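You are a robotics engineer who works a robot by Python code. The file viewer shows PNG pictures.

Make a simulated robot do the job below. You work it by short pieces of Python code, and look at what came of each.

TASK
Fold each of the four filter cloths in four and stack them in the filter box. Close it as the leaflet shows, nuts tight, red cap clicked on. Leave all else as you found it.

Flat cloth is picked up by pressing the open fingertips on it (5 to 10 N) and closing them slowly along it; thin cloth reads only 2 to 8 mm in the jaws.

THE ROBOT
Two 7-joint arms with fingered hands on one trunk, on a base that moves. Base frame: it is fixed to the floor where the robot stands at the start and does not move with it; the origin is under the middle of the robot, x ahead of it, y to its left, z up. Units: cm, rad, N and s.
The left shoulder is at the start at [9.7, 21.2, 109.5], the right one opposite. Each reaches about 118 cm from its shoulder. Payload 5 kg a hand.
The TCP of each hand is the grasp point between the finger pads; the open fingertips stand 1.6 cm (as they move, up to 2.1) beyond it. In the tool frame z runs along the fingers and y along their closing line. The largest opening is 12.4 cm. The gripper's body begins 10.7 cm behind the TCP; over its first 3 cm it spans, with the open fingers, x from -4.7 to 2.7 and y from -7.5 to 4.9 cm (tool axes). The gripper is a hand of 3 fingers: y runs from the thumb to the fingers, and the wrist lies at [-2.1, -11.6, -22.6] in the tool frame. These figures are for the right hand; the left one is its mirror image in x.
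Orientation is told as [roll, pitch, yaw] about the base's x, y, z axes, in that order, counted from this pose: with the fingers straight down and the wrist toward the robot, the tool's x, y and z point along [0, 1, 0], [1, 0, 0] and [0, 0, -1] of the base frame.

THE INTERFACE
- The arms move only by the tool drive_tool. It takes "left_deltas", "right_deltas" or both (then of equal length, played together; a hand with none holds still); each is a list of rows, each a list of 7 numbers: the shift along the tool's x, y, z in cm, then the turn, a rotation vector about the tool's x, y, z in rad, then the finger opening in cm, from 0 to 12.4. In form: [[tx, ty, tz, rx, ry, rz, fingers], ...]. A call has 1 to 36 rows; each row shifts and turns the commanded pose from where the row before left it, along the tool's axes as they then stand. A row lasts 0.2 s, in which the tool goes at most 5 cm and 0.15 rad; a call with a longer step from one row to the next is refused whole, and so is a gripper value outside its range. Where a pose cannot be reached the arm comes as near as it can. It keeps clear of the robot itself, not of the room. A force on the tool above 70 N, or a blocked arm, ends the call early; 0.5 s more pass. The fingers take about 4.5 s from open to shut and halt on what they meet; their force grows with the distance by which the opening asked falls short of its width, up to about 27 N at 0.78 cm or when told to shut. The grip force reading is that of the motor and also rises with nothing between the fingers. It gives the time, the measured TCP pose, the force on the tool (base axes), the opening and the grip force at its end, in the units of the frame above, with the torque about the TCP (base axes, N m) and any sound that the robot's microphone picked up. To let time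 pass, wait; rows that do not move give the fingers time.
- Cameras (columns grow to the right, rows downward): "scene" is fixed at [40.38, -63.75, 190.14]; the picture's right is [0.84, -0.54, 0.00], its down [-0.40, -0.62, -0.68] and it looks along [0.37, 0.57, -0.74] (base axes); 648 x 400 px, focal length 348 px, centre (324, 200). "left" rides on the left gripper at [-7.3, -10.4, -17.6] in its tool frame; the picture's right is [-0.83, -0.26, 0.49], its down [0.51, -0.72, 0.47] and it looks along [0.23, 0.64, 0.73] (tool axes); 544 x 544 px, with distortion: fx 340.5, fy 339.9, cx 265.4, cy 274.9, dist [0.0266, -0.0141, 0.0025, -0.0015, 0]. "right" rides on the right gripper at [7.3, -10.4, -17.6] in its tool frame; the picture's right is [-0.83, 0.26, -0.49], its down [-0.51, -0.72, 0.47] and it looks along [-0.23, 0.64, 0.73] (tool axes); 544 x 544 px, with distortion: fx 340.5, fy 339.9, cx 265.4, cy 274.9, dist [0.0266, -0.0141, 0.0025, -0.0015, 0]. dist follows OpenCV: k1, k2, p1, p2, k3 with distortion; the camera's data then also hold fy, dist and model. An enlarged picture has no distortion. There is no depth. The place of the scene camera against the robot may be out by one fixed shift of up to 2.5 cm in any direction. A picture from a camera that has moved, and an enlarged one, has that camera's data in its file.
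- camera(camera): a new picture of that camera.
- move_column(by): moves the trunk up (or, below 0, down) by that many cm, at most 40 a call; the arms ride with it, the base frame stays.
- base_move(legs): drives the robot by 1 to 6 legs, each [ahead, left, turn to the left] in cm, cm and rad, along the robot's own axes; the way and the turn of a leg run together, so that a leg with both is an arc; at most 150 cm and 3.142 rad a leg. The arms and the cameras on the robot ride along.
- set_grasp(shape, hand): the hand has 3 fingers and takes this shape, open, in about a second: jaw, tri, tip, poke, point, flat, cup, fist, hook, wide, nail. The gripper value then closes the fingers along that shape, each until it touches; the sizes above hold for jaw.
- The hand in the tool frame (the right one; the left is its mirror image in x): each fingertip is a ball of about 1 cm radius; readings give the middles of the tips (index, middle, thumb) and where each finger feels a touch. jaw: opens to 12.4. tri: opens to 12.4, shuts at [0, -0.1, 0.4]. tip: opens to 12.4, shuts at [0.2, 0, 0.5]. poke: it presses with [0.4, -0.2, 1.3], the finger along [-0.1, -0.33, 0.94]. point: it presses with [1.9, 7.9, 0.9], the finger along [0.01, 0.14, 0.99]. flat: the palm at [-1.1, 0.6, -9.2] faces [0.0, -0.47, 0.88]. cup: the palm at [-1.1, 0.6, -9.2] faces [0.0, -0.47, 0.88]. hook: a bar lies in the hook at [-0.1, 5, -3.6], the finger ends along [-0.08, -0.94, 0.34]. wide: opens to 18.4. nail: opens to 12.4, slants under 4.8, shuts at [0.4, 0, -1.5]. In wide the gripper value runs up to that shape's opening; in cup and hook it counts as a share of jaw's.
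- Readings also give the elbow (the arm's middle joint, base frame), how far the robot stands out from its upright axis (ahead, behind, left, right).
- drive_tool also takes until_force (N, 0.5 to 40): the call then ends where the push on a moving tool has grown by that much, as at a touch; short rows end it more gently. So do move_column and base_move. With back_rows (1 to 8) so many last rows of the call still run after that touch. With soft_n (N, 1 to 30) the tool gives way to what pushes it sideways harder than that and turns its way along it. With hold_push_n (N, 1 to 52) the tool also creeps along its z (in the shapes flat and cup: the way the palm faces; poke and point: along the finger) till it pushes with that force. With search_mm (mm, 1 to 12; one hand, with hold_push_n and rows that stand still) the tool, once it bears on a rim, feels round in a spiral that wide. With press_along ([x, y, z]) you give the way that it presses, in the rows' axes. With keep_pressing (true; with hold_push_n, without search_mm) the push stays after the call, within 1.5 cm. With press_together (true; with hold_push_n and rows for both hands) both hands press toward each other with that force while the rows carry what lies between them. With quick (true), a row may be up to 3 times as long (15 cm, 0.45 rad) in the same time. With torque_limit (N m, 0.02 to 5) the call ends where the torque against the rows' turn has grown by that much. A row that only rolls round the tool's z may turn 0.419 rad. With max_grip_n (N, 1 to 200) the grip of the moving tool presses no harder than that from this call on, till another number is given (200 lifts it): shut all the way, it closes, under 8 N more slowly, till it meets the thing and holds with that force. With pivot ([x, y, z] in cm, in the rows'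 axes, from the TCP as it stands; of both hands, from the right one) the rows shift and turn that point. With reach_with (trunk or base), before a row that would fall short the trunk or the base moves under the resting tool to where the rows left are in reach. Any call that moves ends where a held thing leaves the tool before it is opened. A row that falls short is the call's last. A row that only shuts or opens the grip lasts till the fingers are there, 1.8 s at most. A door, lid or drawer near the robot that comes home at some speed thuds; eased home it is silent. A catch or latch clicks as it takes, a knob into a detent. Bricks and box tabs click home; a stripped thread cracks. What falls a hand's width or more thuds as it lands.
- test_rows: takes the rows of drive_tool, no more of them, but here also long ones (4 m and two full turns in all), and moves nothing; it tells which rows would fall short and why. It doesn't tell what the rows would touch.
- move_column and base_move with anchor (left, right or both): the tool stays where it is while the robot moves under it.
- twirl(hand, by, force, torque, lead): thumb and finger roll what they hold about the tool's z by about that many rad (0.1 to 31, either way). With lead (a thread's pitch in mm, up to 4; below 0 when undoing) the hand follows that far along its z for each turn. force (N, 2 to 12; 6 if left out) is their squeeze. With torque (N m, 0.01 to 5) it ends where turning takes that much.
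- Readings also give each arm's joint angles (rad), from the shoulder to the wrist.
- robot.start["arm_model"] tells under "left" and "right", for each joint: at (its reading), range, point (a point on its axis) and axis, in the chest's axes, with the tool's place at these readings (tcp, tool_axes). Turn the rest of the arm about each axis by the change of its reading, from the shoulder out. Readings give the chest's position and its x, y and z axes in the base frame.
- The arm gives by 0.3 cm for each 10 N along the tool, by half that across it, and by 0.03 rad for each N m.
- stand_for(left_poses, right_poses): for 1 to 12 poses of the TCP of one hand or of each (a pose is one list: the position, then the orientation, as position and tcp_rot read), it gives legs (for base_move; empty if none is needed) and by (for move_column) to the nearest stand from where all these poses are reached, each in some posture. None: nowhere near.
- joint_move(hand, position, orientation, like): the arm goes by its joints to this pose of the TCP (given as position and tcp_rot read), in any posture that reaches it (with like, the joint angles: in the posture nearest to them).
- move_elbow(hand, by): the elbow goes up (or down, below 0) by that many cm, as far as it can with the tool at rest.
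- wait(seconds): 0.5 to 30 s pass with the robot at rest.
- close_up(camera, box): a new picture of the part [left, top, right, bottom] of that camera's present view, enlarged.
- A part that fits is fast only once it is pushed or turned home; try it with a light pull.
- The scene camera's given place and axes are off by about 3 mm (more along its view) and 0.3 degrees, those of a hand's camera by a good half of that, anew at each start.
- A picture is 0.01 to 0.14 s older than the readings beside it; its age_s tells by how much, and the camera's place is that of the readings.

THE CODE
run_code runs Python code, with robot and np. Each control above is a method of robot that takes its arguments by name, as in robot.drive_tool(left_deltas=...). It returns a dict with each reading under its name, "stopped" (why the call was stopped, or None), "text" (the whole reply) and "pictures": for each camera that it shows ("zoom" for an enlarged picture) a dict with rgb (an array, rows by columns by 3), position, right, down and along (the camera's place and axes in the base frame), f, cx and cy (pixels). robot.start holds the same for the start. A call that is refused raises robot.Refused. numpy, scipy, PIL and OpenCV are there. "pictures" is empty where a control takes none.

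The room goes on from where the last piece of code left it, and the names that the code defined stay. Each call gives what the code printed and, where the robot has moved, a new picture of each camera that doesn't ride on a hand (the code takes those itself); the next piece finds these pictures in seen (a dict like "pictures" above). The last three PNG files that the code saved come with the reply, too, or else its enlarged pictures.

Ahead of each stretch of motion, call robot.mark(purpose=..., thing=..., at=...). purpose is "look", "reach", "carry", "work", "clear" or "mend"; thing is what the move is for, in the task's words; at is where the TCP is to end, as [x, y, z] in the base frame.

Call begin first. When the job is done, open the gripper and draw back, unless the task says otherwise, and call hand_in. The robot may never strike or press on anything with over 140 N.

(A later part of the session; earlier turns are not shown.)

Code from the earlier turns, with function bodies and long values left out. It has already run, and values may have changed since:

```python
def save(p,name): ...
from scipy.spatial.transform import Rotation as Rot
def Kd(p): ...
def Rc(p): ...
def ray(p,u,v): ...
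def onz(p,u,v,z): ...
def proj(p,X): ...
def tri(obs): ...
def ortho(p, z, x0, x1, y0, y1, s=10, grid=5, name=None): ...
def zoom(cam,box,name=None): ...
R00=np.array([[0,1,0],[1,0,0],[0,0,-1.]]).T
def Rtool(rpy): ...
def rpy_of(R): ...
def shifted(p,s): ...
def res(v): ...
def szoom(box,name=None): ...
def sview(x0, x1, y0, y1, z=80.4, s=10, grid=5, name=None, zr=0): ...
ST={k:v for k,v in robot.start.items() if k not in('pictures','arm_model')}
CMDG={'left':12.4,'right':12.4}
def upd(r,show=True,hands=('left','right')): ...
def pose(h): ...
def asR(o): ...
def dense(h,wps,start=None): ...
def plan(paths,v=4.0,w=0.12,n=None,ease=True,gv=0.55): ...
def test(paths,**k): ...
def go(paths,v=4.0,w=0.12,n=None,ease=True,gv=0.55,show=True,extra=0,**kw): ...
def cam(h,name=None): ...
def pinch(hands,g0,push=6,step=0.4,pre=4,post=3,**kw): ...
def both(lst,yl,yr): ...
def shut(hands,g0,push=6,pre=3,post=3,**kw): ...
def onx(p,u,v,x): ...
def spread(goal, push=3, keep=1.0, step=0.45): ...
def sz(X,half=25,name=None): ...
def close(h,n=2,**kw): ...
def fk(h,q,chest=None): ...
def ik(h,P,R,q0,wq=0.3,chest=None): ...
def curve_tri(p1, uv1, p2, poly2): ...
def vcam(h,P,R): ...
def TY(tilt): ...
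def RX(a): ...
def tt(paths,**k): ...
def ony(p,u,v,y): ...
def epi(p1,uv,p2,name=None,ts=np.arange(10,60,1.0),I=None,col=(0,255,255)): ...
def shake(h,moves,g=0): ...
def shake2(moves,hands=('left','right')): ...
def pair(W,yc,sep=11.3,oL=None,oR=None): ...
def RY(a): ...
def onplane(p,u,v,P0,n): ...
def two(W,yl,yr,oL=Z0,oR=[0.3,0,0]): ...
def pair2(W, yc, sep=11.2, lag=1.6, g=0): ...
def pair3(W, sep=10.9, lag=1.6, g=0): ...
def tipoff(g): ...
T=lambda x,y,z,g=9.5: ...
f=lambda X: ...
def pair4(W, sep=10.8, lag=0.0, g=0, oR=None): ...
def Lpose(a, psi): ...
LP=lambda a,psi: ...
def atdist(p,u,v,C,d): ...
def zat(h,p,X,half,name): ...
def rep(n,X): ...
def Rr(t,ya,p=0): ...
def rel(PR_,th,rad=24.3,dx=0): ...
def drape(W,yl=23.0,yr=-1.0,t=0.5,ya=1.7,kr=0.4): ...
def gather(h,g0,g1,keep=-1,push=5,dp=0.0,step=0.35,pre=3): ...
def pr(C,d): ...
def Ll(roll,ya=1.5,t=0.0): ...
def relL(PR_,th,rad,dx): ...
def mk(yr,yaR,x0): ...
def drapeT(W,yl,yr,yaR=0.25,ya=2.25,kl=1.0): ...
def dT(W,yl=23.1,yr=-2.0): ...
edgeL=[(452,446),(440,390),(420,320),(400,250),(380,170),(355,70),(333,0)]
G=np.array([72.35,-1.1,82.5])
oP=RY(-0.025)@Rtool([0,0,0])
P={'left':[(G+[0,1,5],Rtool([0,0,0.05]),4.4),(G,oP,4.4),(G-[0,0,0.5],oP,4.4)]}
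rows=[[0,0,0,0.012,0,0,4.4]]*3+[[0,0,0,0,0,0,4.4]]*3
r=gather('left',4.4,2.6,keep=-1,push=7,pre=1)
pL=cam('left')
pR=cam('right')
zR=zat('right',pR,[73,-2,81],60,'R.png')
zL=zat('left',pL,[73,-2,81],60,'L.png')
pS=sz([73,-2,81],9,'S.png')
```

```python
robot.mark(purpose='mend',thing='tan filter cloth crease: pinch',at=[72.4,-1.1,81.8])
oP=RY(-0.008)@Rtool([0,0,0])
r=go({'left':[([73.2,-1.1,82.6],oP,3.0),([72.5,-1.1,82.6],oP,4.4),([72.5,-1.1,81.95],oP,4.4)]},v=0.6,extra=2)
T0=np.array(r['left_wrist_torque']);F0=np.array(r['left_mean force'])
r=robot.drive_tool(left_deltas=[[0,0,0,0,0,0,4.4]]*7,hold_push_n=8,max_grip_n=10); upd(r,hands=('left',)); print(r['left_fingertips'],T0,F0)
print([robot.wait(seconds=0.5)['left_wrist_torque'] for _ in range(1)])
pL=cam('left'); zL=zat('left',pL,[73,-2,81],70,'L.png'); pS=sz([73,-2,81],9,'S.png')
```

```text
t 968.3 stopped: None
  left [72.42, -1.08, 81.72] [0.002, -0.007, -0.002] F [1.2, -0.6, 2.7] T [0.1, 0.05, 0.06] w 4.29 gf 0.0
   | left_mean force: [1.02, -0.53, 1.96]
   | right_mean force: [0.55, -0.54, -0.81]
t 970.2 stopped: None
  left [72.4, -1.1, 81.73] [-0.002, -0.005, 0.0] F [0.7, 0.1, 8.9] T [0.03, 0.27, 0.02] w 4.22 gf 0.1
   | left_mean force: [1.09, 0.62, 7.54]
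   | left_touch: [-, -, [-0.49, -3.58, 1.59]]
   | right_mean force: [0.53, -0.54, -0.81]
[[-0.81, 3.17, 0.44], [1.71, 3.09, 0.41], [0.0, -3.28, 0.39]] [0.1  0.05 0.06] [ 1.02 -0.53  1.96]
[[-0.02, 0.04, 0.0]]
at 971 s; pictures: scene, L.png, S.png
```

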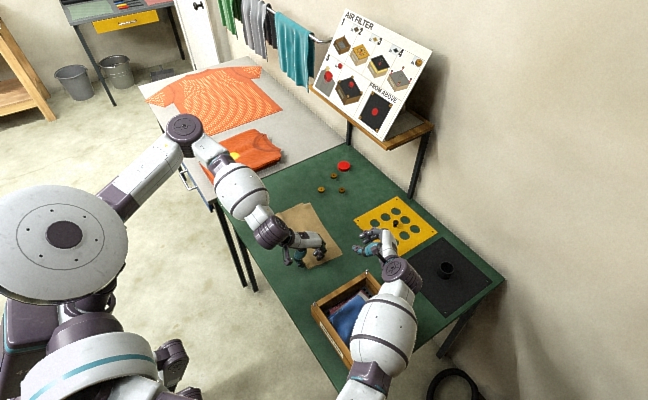

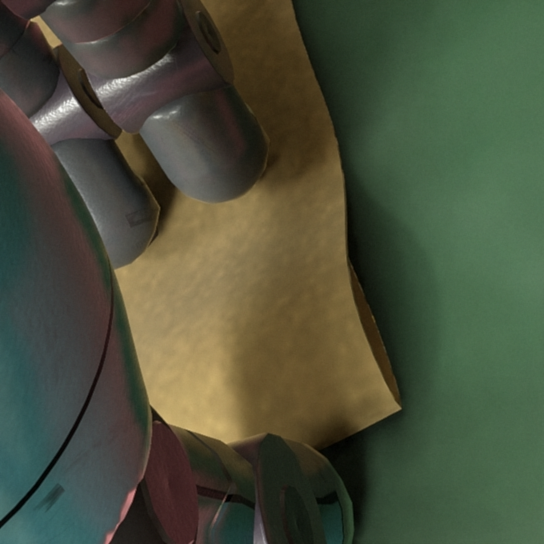

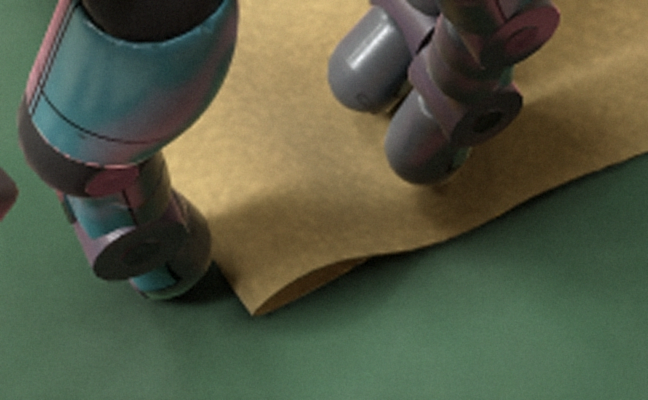

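```python
robot.mark(purpose='work',thing='tan filter cloth crease: pinch',at=[73.5,-1.1,81.7])
def gather(h,g0,g1,keep=-1,push=5,dp=0.0,step=0.35,pre=3,mg=10,dz=0.0):
    n=int(np.ceil((g0-g1)/step)); d=(g0-g1)/n
    rows=[[0,0,0,0,0,0,g0]]*pre+[[0,float(-keep*d/2),float(dz/n),float(dp/n),0,0,float(g0-d*(i+1))] for i in range(n)]+[[0,0,0,0,0,0,g1]]*2
    r=robot.drive_tool(**{h+'_deltas':rows},hold_push_n=push,max_grip_n=mg); CMDG[h]=g1; upd(r,hands=(h,)); print(r[h+'_fingertips'], r.get(h+'_touch')); return r
r=gather('left',4.4,2.0,keep=-1,push=8,pre=1,dp=-0.012,dz=0.1)
pL=cam('left'); pR=cam('right')
zR=zat('right',pR,[73,-2,81],60,'R.png'); zL=zat('left',pL,[73,-2,81],60,'L.png')
pS=sz([73,-2,81],9,'S.png')
```

```text
t 973.2 stopped: None
  left [73.6, -1.1, 81.53] [-0.004, -0.016, 0.0] F [1.5, -0.5, 7.9] T [0.07, 0.05, 0.05] w 1.71 gf 2.7
   | left_mean force: [1.76, -0.47, 6.97]
   | left_touch: [-, -, [-0.66, -1.49, 1.56]]
   | right_mean force: [0.5, -0.53, -0.81]
[[-0.8, 1.33, 0.28], [1.5, 1.67, 0.46], [-0.13, -1.22, 0.1]] [None, None, [-0.66, -1.49, 1.56]]
at 973 s; pictures: scene, R.png, L.png, S.png
```

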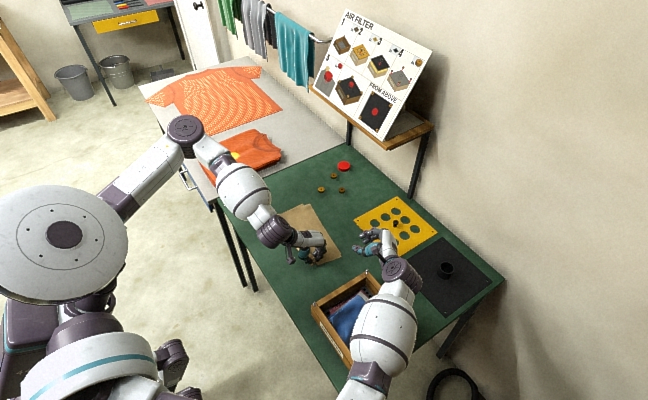

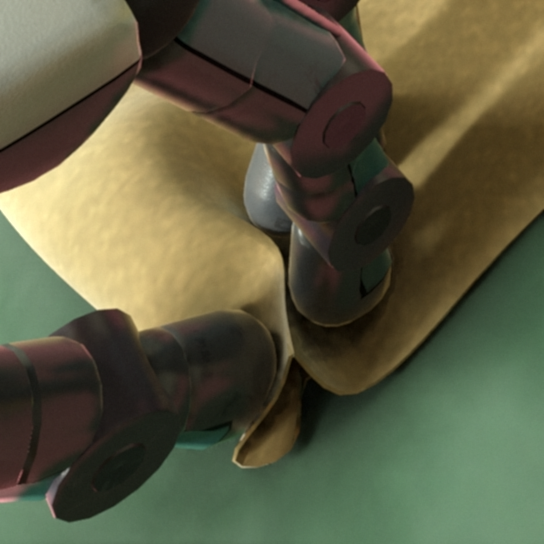

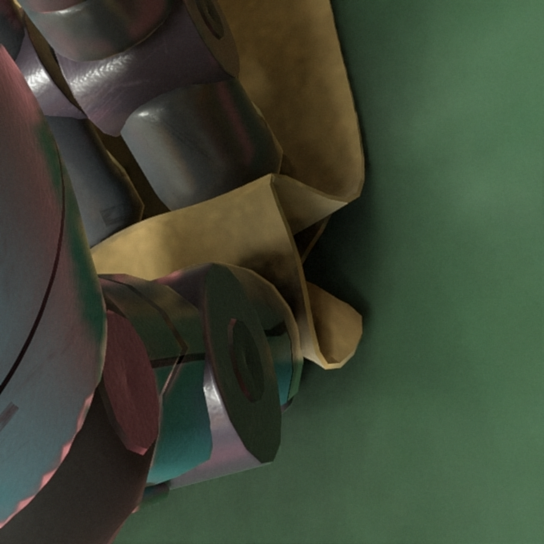

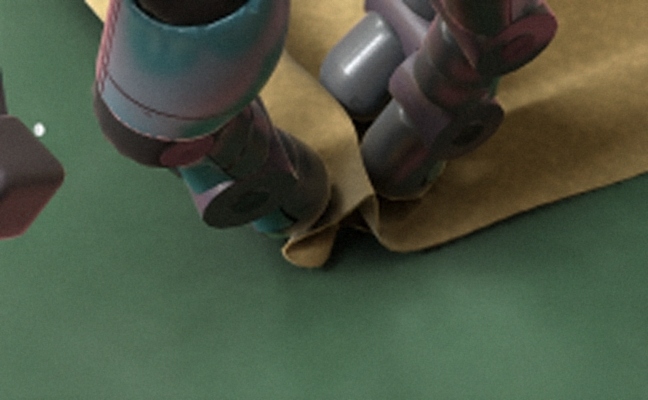

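```python
rows=[[0,0.15,0,0,0,0,1.4],[0,0.1,0,0,0,0,0],[0,0,0,0,0,0,0],[0,0,0,0,0,0,0]]
r=robot.drive_tool(left_deltas=rows,max_grip_n=9); CMDG['left']=0; upd(r,hands=('left',)); print(r['left_fingertips'])
PL,RL=pose('left')
r=go({'left':[(PL+[0,0,0.7],RL,0),(PL+[0.6,0.2,3.4],RL,0)]},v=0.6,extra=2); print(r['left_fingertips'])
pL=cam('left'); pR=cam('right')
zR=zat('right',pR,[76,-3,82],80,'R.png'); zL=zat('left',pL,[75,-3,82],70,'L.png')
pS=sz([77,-3,82],13,'S.png')
```

```text
t 974.5 stopped: None
  left [73.86, -1.12, 81.51] [-0.004, -0.014, -0.002] F [0.6, -0.6, 7.5] T [0.02, 0.14, 0.03] w 1.37 gf 8.9
   | left_mean force: [0.37, -0.71, 7.41]
   | left_touch: [-, -, [-0.48, -1.27, 1.41]]
   | right_mean force: [0.6, -0.71, -0.89]
[[-0.75, 1.02, 0.35], [1.53, 1.39, 0.35], [0.01, -1.07, 0.11]]
t 977.1 stopped: None
  left [74.43, -0.88, 84.51] [-0.002, -0.011, 0.0] F [0.8, -0.7, -0.5] T [0.1, 0.09, 0.04] w 0.8 gf 9.2
   | left_mean force: [0.68, -0.71, -0.43]
   | right_mean force: [0.7, -0.63, -0.96]
[[-0.88, 1.01, 0.39], [1.55, 1.12, 0.32], [0.0, -0.9, 0.1]]
at 978 s; pictures: scene, R.png, L.png, S.png
```

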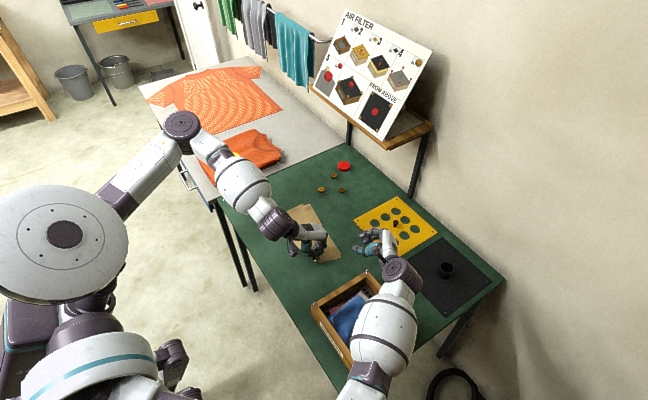

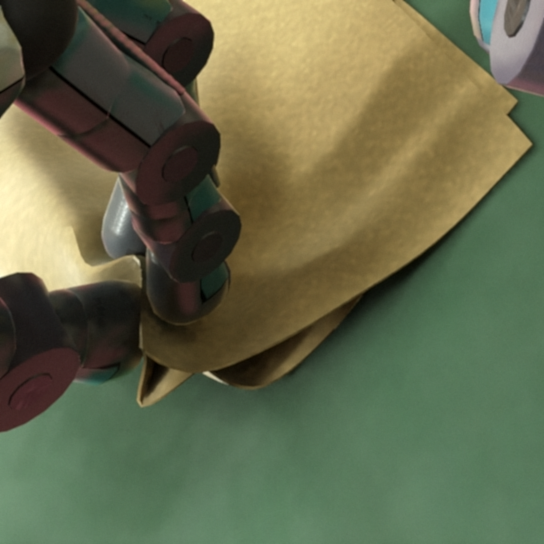

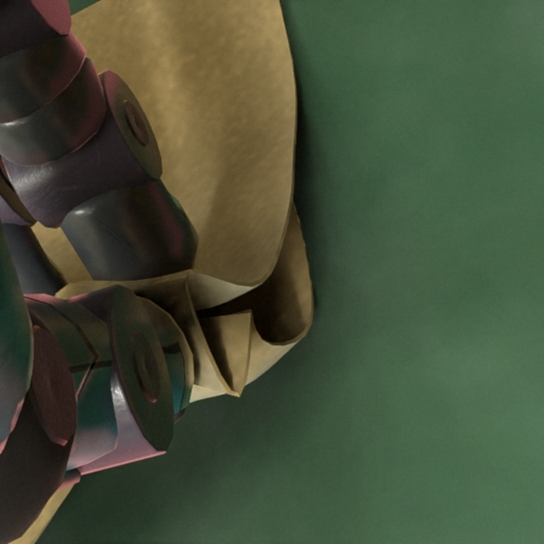

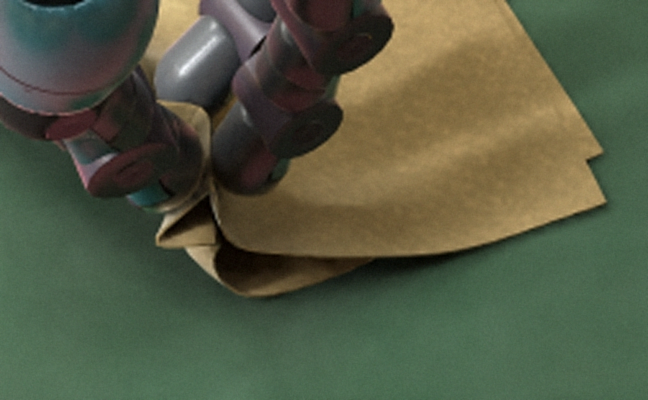

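```python
robot.mark(purpose='work',thing='tan filter cloth: raise the folded end',at=[81,1.6,90.8])
oR2=[1.0,0,0.33]; zt=Rtool(oR2)[:,2]; G=np.array([83.0,-2.3,84.0])
P={'left':[([77,0,88.0],[-0.2,0,0.06],0),([81.0,1.6,90.8],[-0.5,0,0.15],0)],
   'right':[([86,-11,92.5],[0.95,0,0.36],3.2),(G-6.5*zt,oR2,3.4)]}
if tt(P,v=1.3,w=0.07): r=go(P,v=1.3,w=0.07,extra=2)
pL=cam('left'); pR=cam('right')
zR=zat('right',pR,[81,-2,85],100,'R.png'); zL=zat('left',pL,[81,-2,85],70,'L.png')
pS=sz([81,-2,85],13,'S.png')
```

```text
10 every row is in reach
t 981.2 stopped: None
  left [81.0, 1.63, 90.81] [-0.497, -0.005, 0.148] F [0.6, -0.7, -0.1] T [0.09, 0.1, 0.01] w 0.42 gf 9.1
  right [84.74, -7.51, 87.53] [0.995, 0.0, 0.333] F [1.0, -0.7, -1.0] T [0.19, 0.08, 0.15] w 3.46 gf 0.0
   | left_mean force: [0.74, -0.68, -0.14]
   | right_mean force: [0.89, -0.78, -0.99]
at 982 s; pictures: scene, R.png, L.png, S.png
```

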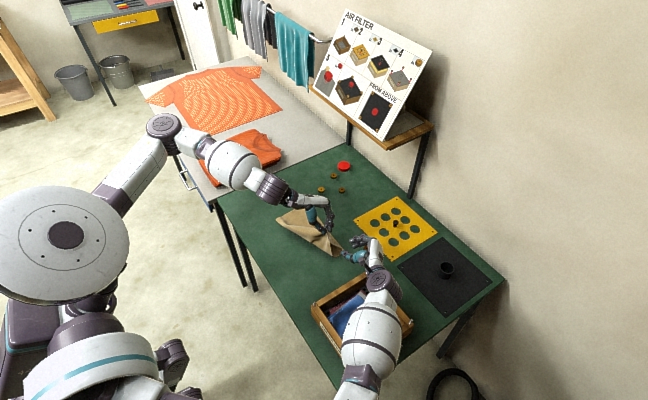

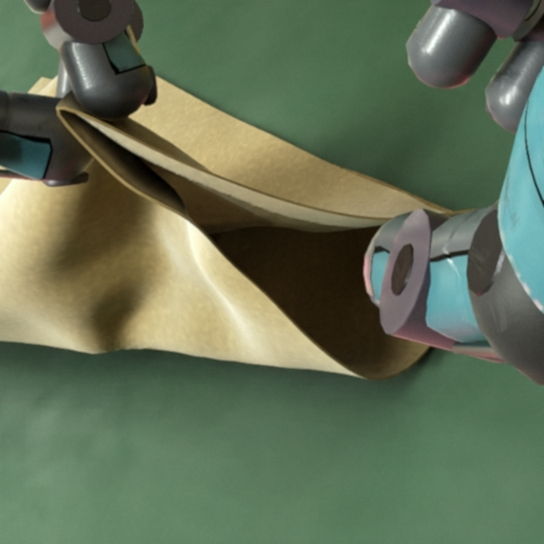

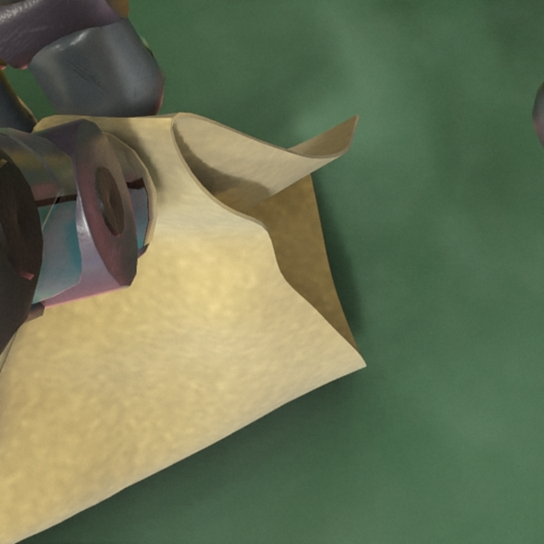

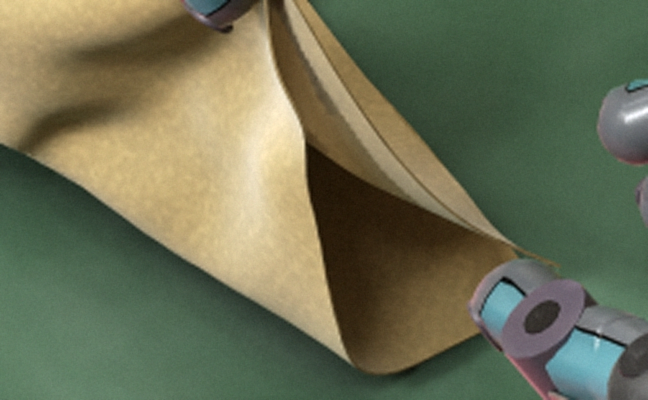

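```python
robot.mark(purpose='mend',thing='tan filter cloth: set the crease down',at=[76.7,-1.0,82])
oP=RY(-0.01)@Rtool([0,0,0])
P={'left':[([81.5,1.3,89.5],[-0.4,0,0.12],0),([79.3,-0.1,86],[-0.15,0,0.05],0),([77.2,-0.9,83.2],oP,0),([76.7,-1.0,82.1],oP,0)],
   'right':[([86,-9.5,90],oR2,3.4),([87,-11,92],[0.95,0,0.36],3.4),([87,-11.5,93],[0.9,0,0.39],3.4),([87,-11.5,93.2],[0.9,0,0.39],3.4)]}
if tt(P,v=1.3,w=0.08): r=go(P,v=1.3,w=0.08,extra=2)
pL=cam('left'); pR=cam('right')
zR=zat('right',pR,[79,-3,82],100,'R.png'); zL=zat('left',pL,[77,-3,82],90,'L.png')
pS=sz([79,-3,82],14,'S.png')
```

```text
12 every row is in reach
t 985.3 stopped: None
  left [76.72, -0.98, 82.18] [0.0, -0.01, 0.007] F [1.1, -0.7, 0.3] T [0.12, 0.15, 0.04] w 0.42 gf 8.6
  right [87.06, -11.49, 93.19] [0.901, -0.004, 0.384] F [0.9, -0.5, -0.5] T [0.1, 0.1, 0.1] w 3.46 gf 0.1
   | left_mean force: [1.03, -0.72, 0.4]
   | right_mean force: [0.76, -0.58, -0.55]
at 986 s; pictures: scene, R.png, L.png, S.png
```

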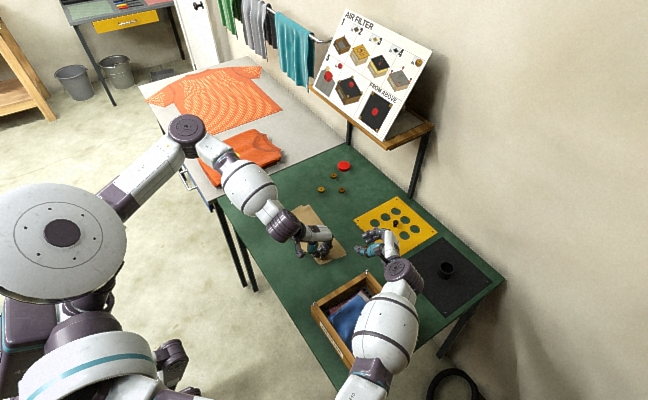

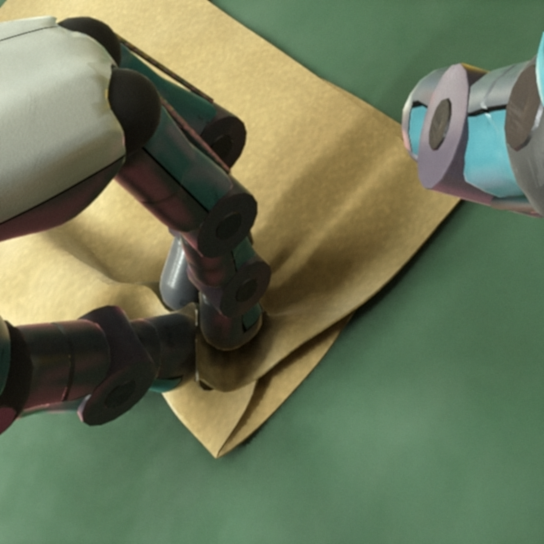

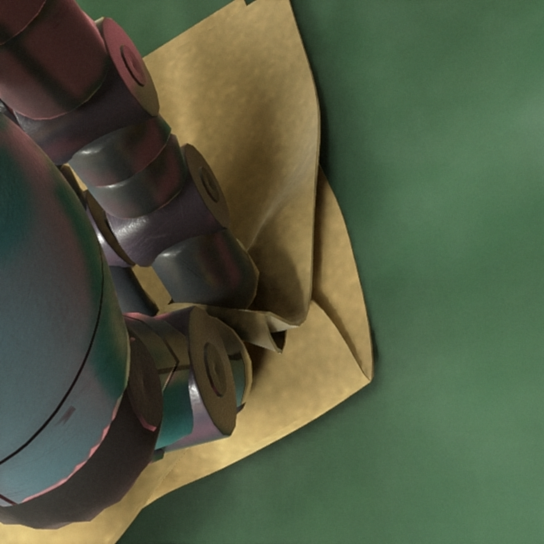

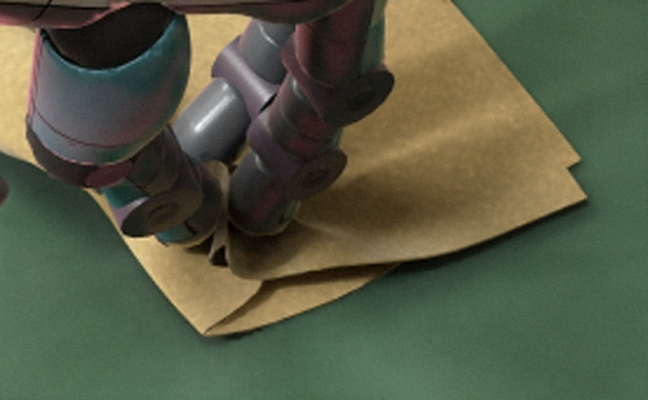

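```python
print('nose',tri([(pS,205,335),(zR,217,457),(zL,371,381)]),'kink',tri([(pS,262,282),(zR,258,378),(zL,312,299)]))
print('top',onz(pS,587,200,80.6),'bot',onz(pS,582,161,80.5))
print('apex',tri([(zL,280,352),(pS,214,262)]))
```

```text
nose (array([74.78, -3.59, 80.35]), [0.12, 0.19, 0.09]) kink (array([77.01, -3.03, 80.28]), [0.18, 0.21, 0.11])
top [85.25 -5.78 80.6 ] bot [85.89 -4.65 80.5 ]
apex (array([75.85, -2.32, 81.07]), [0.03, 0.03])
at 986 s; pictures: none, as the robot has not moved
```

```python
robot.mark(purpose='mend',thing='tan filter cloth crease: pinch anew',at=[75.2,-1.2,81.9])
P={'left':[([76.4,-1.0,82.35],RY(0.05)@R00,0.9),([75.8,-1.1,82.55],RY(0.1)@R00,2.2),([75.0,-1.2,82.5],RY(0.08)@R00,3.8),([75.0,-1.2,82.1],oP,3.8)]}
r=go(P,v=0.6,w=0.05,extra=2)
pL=cam('left'); pR=cam('right')
zR=zat('right',pR,[77,-3,82],70,'R.png'); zL=zat('left',pL,[76,-3,82],70,'L.png')
pS=sz([78,-3,82],12,'S.png'); print(ST['left_fingertips'])
```

```text
t 989.1 stopped: None
  left [74.97, -1.26, 82.07] [-0.002, -0.012, 0.0] F [1.0, -1.0, -0.2] T [0.16, 0.13, 0.06] w 3.76 gf 0.1
   | left_mean force: [0.97, -0.83, 0.25]
   | right_mean force: [0.78, -0.85, -0.57]
[[-0.82, 2.75, 0.46], [1.69, 2.89, 0.5], [0.07, -2.98, 0.34]]
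at 989 s; pictures: scene, R.png, L.png, S.png
```

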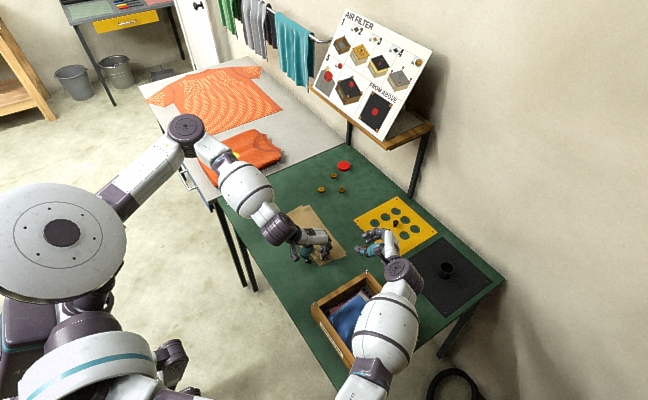

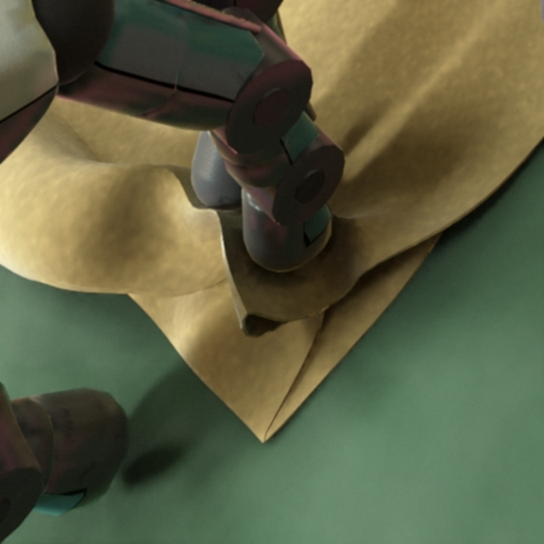

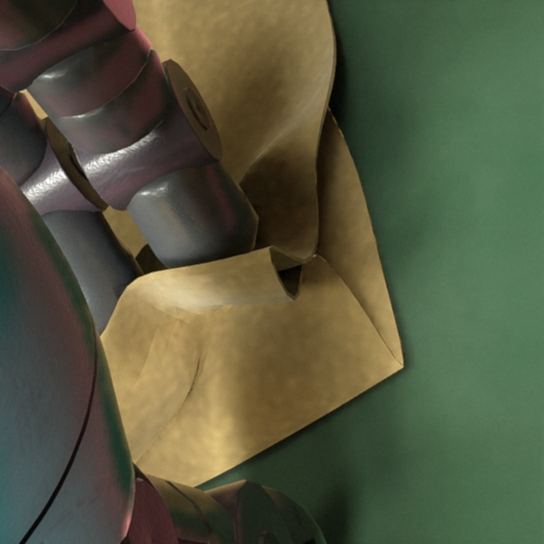

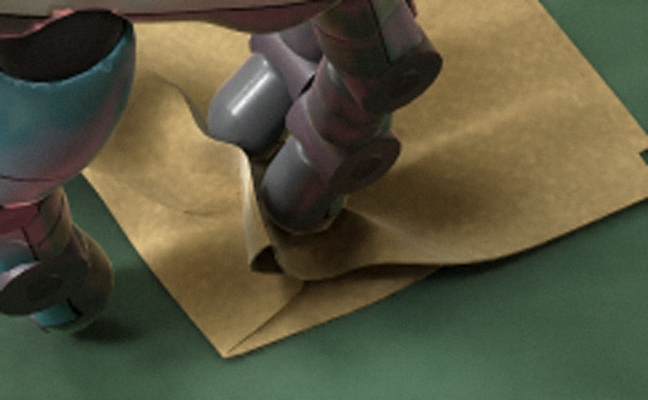

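```python
P={'left':[([76.3,-1.1,82.3],RY(0.03)@R00,1.3),([76.7,-1.0,82.2],oP,0.8)]}
r=go(P,v=0.5,w=0.05,show=False)
r=close('left',2,max_grip_n=8)
P={'left':[([77.6,-0.9,83.8],oP,0),([79.3,-0.9,83.8],oP,0),([80.0,-1.0,82.3],oP,0)]}
r=go(P,v=0.8,extra=2)
pL=cam('left'); pR=cam('right')
zR=zat('right',pR,[80,-3,82],85,'R.png'); zL=zat('left',pL,[78,-3,82],80,'L.png')
pS=sz([80,-3,82],13,'S.png'); print(ST['left_fingertips'])
```

```text
t 991.6 stopped: None
  left [76.76, -0.96, 82.24] [0.004, -0.007, -0.002] F [0.8, -0.9, 0.1] T [0.14, 0.12, 0.05] w 0.76 gf 7.9
   | left_mean force: [0.66, -0.84, -0.06]
   | right_mean force: [0.83, -0.79, -0.53]
   tips [[-0.8, 0.9, 0.38], [1.46, 0.99, 0.43], [-0.01, -1.07, 0.22]]
t 993.8 stopped: None
  left [79.95, -0.99, 82.24] [-0.002, -0.014, -0.002] F [0.9, -0.8, 0.1] T [0.13, 0.13, 0.04] w 0.72 gf 8.0
   | left_mean force: [0.84, -0.74, 0.0]
   | right_mean force: [0.71, -0.97, -0.82]
[[-0.8, 0.9, 0.38], [1.46, 0.99, 0.43], [0.0, -0.96, 0.13]]
at 994 s; pictures: scene, R.png, L.png, S.png
```

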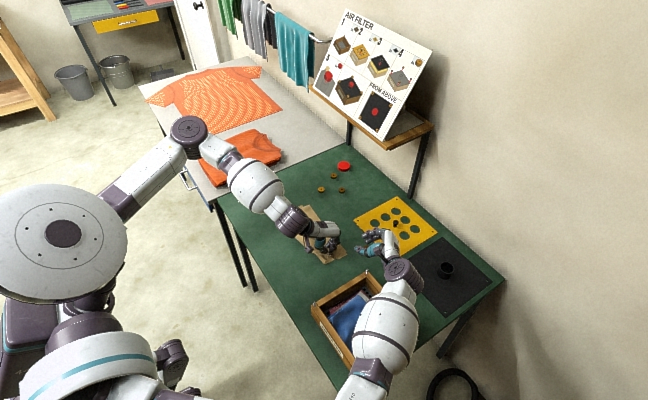

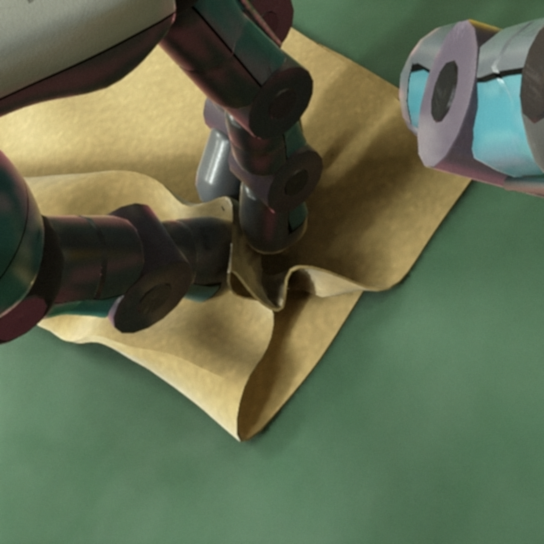

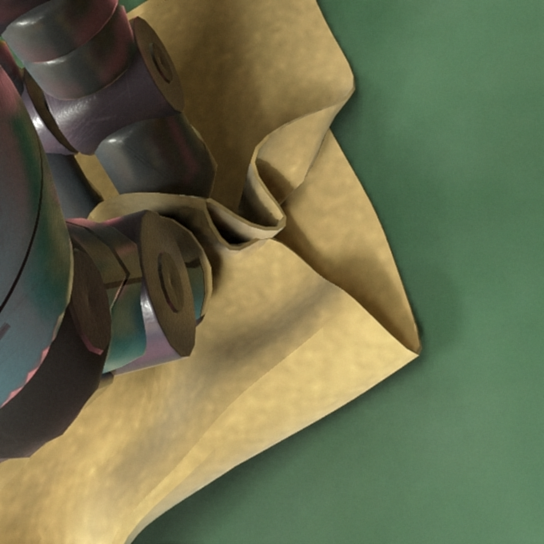

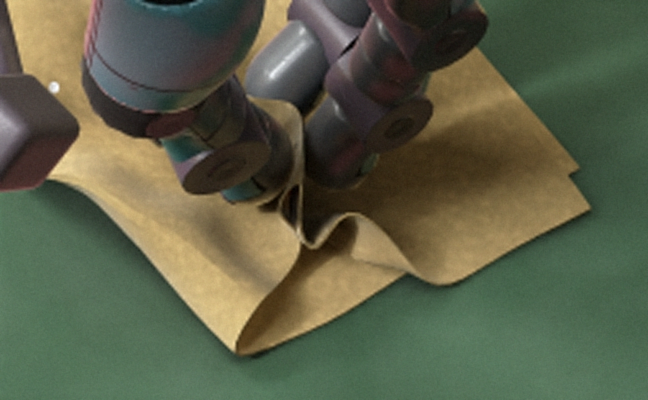

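```python
print('nose',tri([(pS,237,352),(zR,242,440),(zL,419,354)]))
crL=[(419,354),(380,382),(300,430),(220,478),(150,520),(130,544)]
for uv in [(200,315),(150,262),(110,215),(80,188)]: print(uv,curve_tri(pS,uv,zL,crL), onz(pS,*uv,80.8))
print('top',onz(pS,591,210,80.6),'bot',onz(pS,579,169,80.5))
```

```text
nose (array([76.4 , -4.31, 80.31]), [0.08, 0.2, 0.13])
(200, 315) (array([76.2, -2.9, 80. ]), 0.0, array([347., 402.])) [75.98 -3.29 80.8 ]
(150, 262) (array([77.5,  1.4, 75.8]), 0.0, array([223., 476.])) [75.77 -1.4  80.8 ]
(110, 215) (array([76.2,  1.2, 79.2]), 0.0, array([173., 506.])) [75.67  0.25 80.8 ]
(80, 188) (array([75.5,  1.3, 80.8]), 0.0, array([135., 538.])) [75.47  1.3  80.8 ]
top [85.56 -5.79 80.6 ] bot [86.04 -4.62 80.5 ]
at 994 s; pictures: none, as the robot has not moved
```

```python
robot.mark(purpose='mend',thing='tan filter cloth crease: pinch anew',at=[75.8,-1.2,81.8])
o2=RY(-0.025)@R00
P={'left':[([79.7,-1.0,82.5],RY(0.06)@R00,0.9),([78.9,-1.1,82.9],RY(0.16)@R00,2.5),([77.9,-1.2,82.8],RY(0.12)@R00,4.4),([77.7,-1.2,82.0],o2,4.4)]}
r=go(P,v=0.6,w=0.05,extra=1)
r=gather('left',4.4,2.2,keep=0.6,push=3,pre=3)
pL=cam('left'); pR=cam('right')
zR=zat('right',pR,[78,-3,82],70,'R.png'); zL=zat('left',pL,[77,-3,82],70,'L.png')
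pS=sz([79,-3,82],12,'S.png')
```

```text
t 996.9 stopped: None
  left [77.72, -1.3, 82.0] [0.0, -0.017, 0.0] F [0.8, -0.9, -0.1] T [0.15, 0.13, 0.05] w 4.37 gf 0.1
t 1000.6 stopped: None
  left [77.12, -1.29, 81.64] [-0.001, -0.017, 0.0] F [1.4, -0.7, 3.3] T [0.07, 0.13, 0.03] w 1.71 gf 1.4
   | left_mean force: [1.13, -0.52, 2.45]
   | left_touch: [-, -, [-0.43, -1.8, 1.61]]
   | right_mean force: [0.61, -0.88, -0.7]
[[-0.79, 1.75, 0.49], [1.5, 1.9, 0.39], [0.08, -1.55, 0.22]] [None, None, [-0.43, -1.8, 1.61]]
at 1001 s; pictures: scene, R.png, L.png, S.png
```

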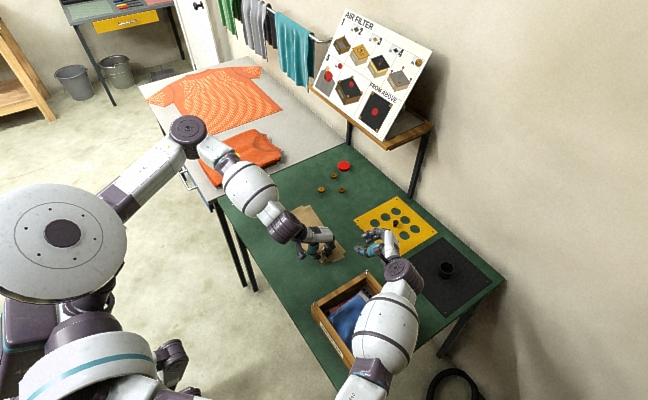

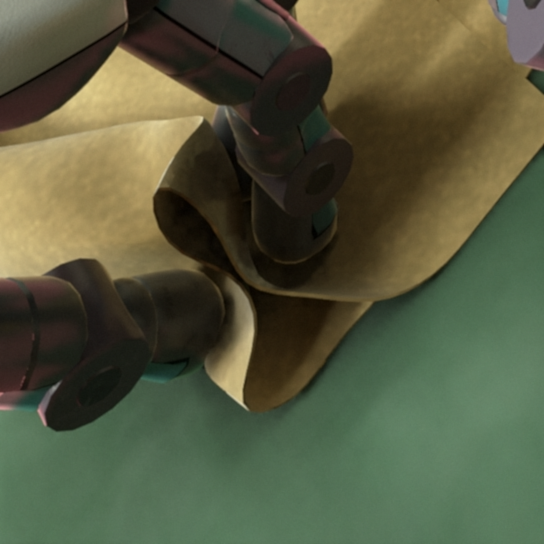

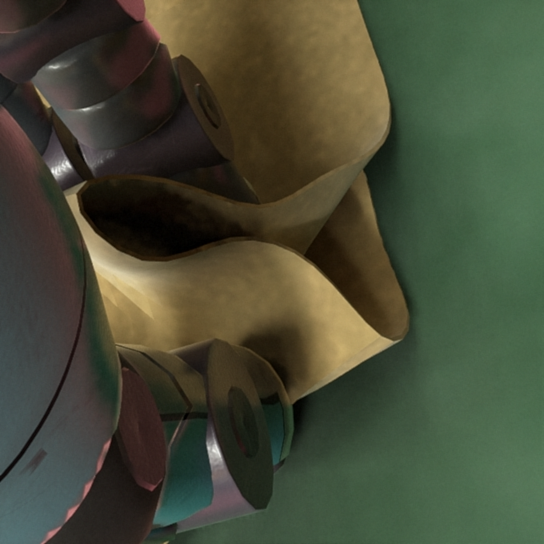

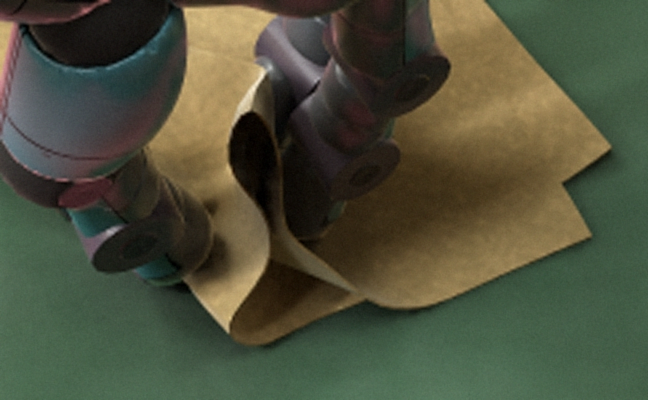

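```python
print('top',onz(pS,591,238,80.6),'bot',onz(pS,610,148,80.5))
topS=[(591,238),(520,268),(450,298),(410,309),(375,304),(340,280),(300,245),(283,215),(278,160),(265,125),(248,112)]
topL=[(358,0),(378,55),(391,115),(380,145),(330,172),(290,198),(260,204),(210,190),(160,178),(110,176),(82,187)]
pts=[]
for uv in topS[2:]:
    X=curve_tri(pS,uv,zL,topL); print('t',uv,X); pts.append(X[0])
botS=[(248,112),(232,135),(233,170),(258,210),(270,245),(255,285),(231,325),(240,342),(265,346),(310,325),(365,302)]
botL=[(82,187),(80,205),(105,240),(150,260),(190,252),(240,237),(290,250),(330,282),(365,320),(395,340),(409,322),(390,260),(365,175)]
for uv in botS[1:]:
    print('b',uv,curve_tri(pS,uv,zL,botL))
print(tri([(pS,248,112),(zL,82,187),(zR,158,190)]), tri([(pS,231,328),(zL,398,340),(zR,245,408)]), tri([(pS,410,309),(zL,390,125),(zR,415,290)]))
```

```text
top [84.04 -6.23 80.6 ] bot [85.88 -4.39 80.5 ]
t (450, 298) (array([80.6, -5.5, 80.1]), 0.0, array([384.,  82.]))
t (410, 309) (array([79.9, -4.9, 79.4]), 0.02, array([380., 144.]))
t (375, 304) (array([78.7, -5.2, 81.1]), 0.05, array([380., 144.]))
t (340, 280) (array([77.1, -6.2, 84.6]), 0.0, array([386.,  90.]))
t (300, 245) (array([75.6, -6.9, 88.2]), 0.0, array([361.,   9.]))
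t (283, 215) (array([77.3, -3.5, 83.6]), 0.0, array([250., 201.]))
t (278, 160) (array([77.7, -2.8, 84.6]), 0.0, array([168., 180.]))
t (265, 125) (array([77.7, -2.3, 85.3]), 0.01, array([112., 176.]))
t (248, 112) (array([77.3, -2.1, 85.9]), 0.0, array([ 84., 186.]))
b (232, 135) (array([77.1, -1.7, 84.7]), 0.0, array([112., 243.]))
b (233, 170) (array([76.8, -2.2, 84.1]), 0.0, array([165., 257.]))
b (258, 210) (array([77. , -3. , 83.5]), 0.01, array([232., 240.]))
b (270, 245) (array([77. , -3.4, 82.5]), 0.0, array([284., 248.]))
b (255, 285) (array([75.3, -5.5, 85. ]), 0.0, array([374., 207.]))
b (231, 325) (array([75.5, -4.2, 81.4]), 0.0, array([388., 335.]))
b (240, 342) (array([75.9, -4.1, 80.4]), 0.06, array([396., 338.]))
b (265, 346) (array([76.8, -3.6, 78.7]), 0.0, array([394., 339.]))
b (310, 325) (array([77.6, -4.3, 79.9]), 0.0, array([389., 256.]))
b (365, 302) (array([80.9, -1.7, 74.7]), 0.0, array([325., 278.]))
(array([77.83, -1.63, 85.15]), [0.22, 0.11, 0.16]) (array([75.68, -4.01, 81.06]), [0.06, 0.19, 0.22]) (array([79.61, -5.31, 80.32]), [0.09, 0.04, 0.13])
at 1001 s; pictures: none, as the robot has not moved
```

```python
robot.mark(purpose='mend',thing='tan filter cloth: even out the layers',at=[79.2,-1.3,81.7])
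g0,g1=2.0,6.2; n=10
rows=[[0,0,0,0.014,0,0,g0]]*3+[[0,float((g1-g0)/n/2),0,0,0,0,float(g0+(g1-g0)*(i+1)/n)] for i in range(n)]+[[0,0,0,0,0,0,g1]]*2
r=robot.drive_tool(left_deltas=rows,hold_push_n=2.5); CMDG['left']=g1; upd(r,hands=('left',)); print(r['left_fingertips'])
pL=cam('left'); pR=cam('right')
zR=zat('right',pR,[80,-3,82],85,'R.png'); zL=zat('left',pL,[79,-3,82],90,'L.png')
pS=sz([81,-3,82],13,'S.png')
```

```text
t 1004.1 stopped: None
  left [79.24, -1.24, 81.83] [0.004, 0.015, 0.0] F [1.7, -0.7, 3.5] T [0.18, -0.01, 0.02] w 6.35 gf 0.0
   | left_mean force: [0.54, -0.61, 3.41]
   | right_mean force: [0.74, -0.76, -0.8]
[[-0.83, 4.13, 0.49], [1.59, 4.27, 0.41], [0.04, -4.2, 0.37]]
at 1004 s; pictures: scene, R.png, L.png, S.png
```

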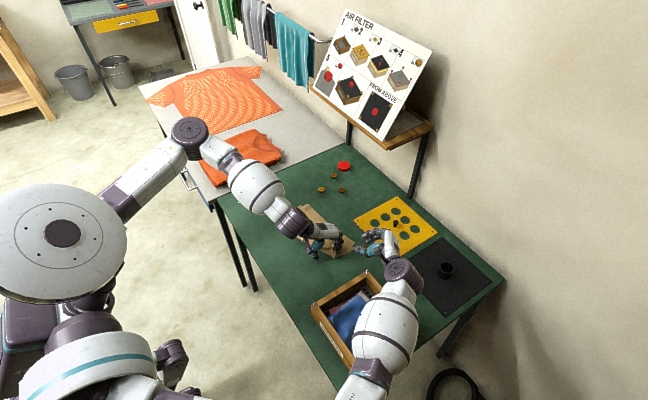

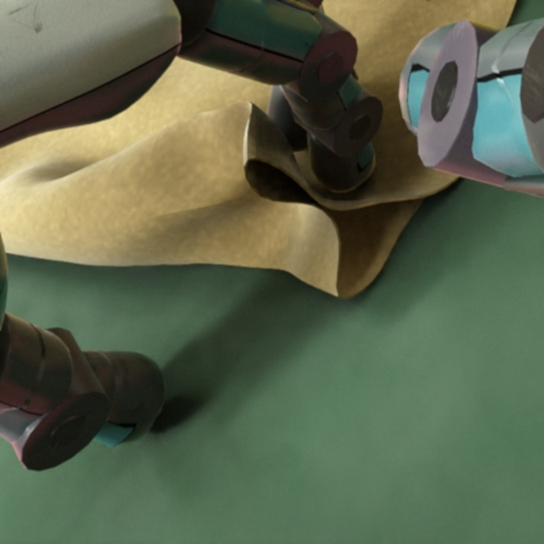

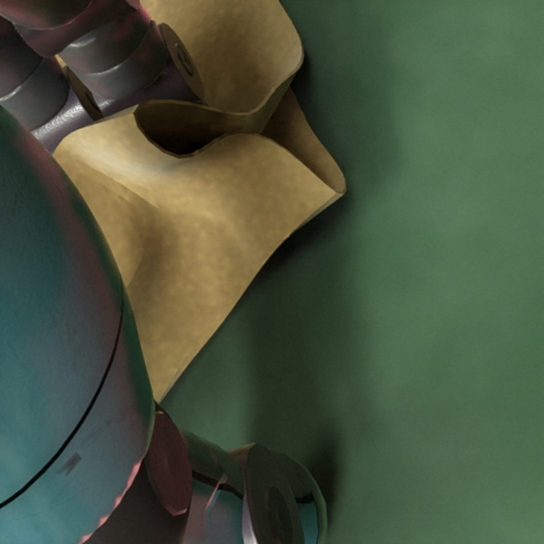

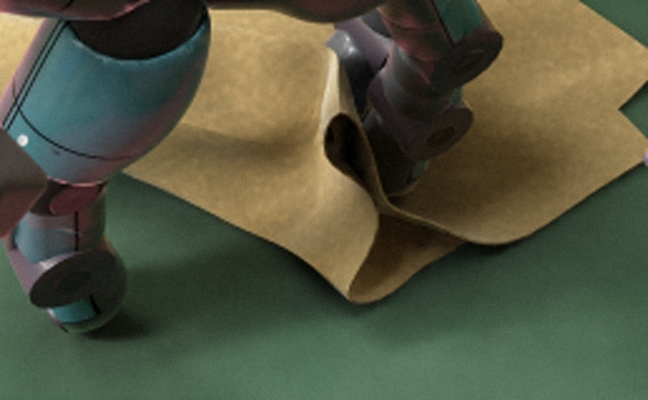

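```python
pS=sz([86,-4,81],13,'S.png'); zL=zat('left',pL,[85,-4,81],80,'L.png')
sview(72,98,-14,12,z=80.55,s=24,name='R.png')
```

```text
at 1004 s; pictures: S.png, L.png, R.png
```

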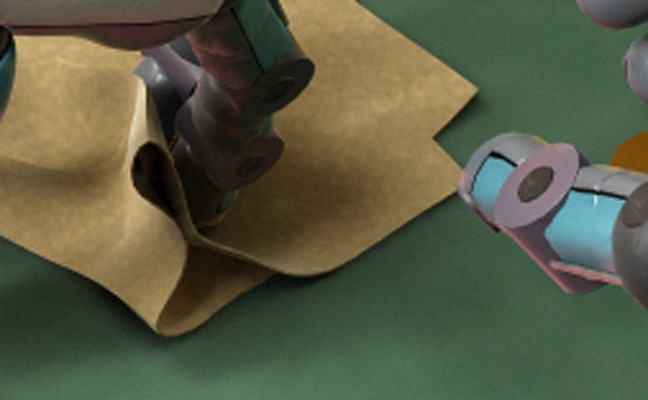

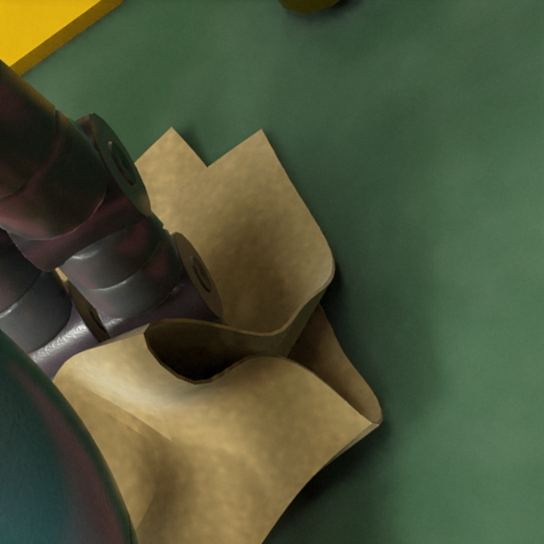

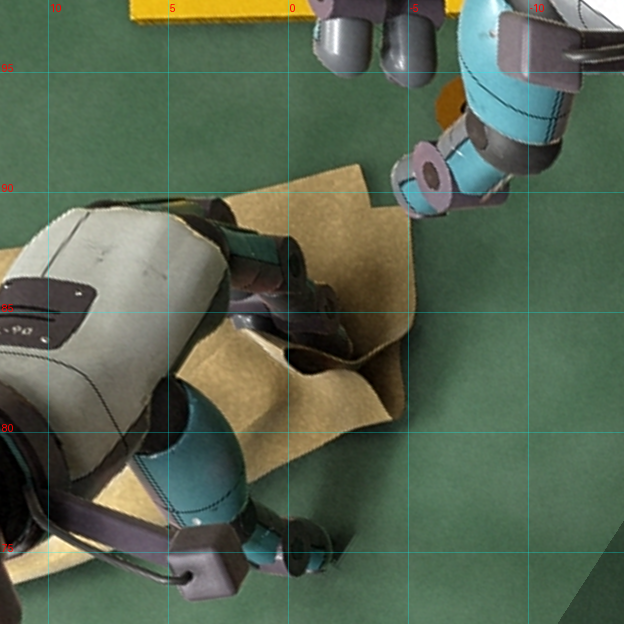

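```python
robot.mark(purpose='mend',thing='tan filter cloth: even out the layers',at=[85,-1.3,81.8])
o3=RY(0.0)@R00
P={'left':[([79.6,-1.25,83.2],o3,6.2),([82.6,-1.3,83.7],o3,3.0),([82.9,-1.3,82.1],o3,2.7)]}
r=go(P,v=0.9,extra=1)
r=robot.drive_tool(left_deltas=[[0,0,0,0,0,0,2.7]]*6,hold_push_n=6); upd(r,hands=('left',)); print(r['left_fingertips'])
pL=cam('left'); pR=cam('right')
zR=zat('right',pR,[83,-3,82],85,'R.png'); zL=zat('left',pL,[84,-3,82],80,'L.png')
pS=sz([85,-3,82],13,'S.png')
```

```text
t 1007.1 stopped: None
  left [82.83, -1.32, 81.89] [-0.002, 0.007, 0.001] F [1.1, -0.5, -0.1] T [0.07, 0.17, 0.01] w 2.74 gf 0.1
t 1008.5 stopped: None
  left [82.89, -1.33, 81.76] [-0.005, -0.002, 0.003] F [1.1, 0.2, 5.8] T [0.04, 0.03, 0.04] w 2.58 gf 0.1
   | left_mean force: [0.98, 0.05, 4.63]
   | right_mean force: [0.71, -0.74, -0.79]
[[-0.88, 2.2, 0.58], [1.61, 2.29, 0.56], [0.01, -2.36, 0.38]]
at 1009 s; pictures: scene, R.png, L.png, S.png
```

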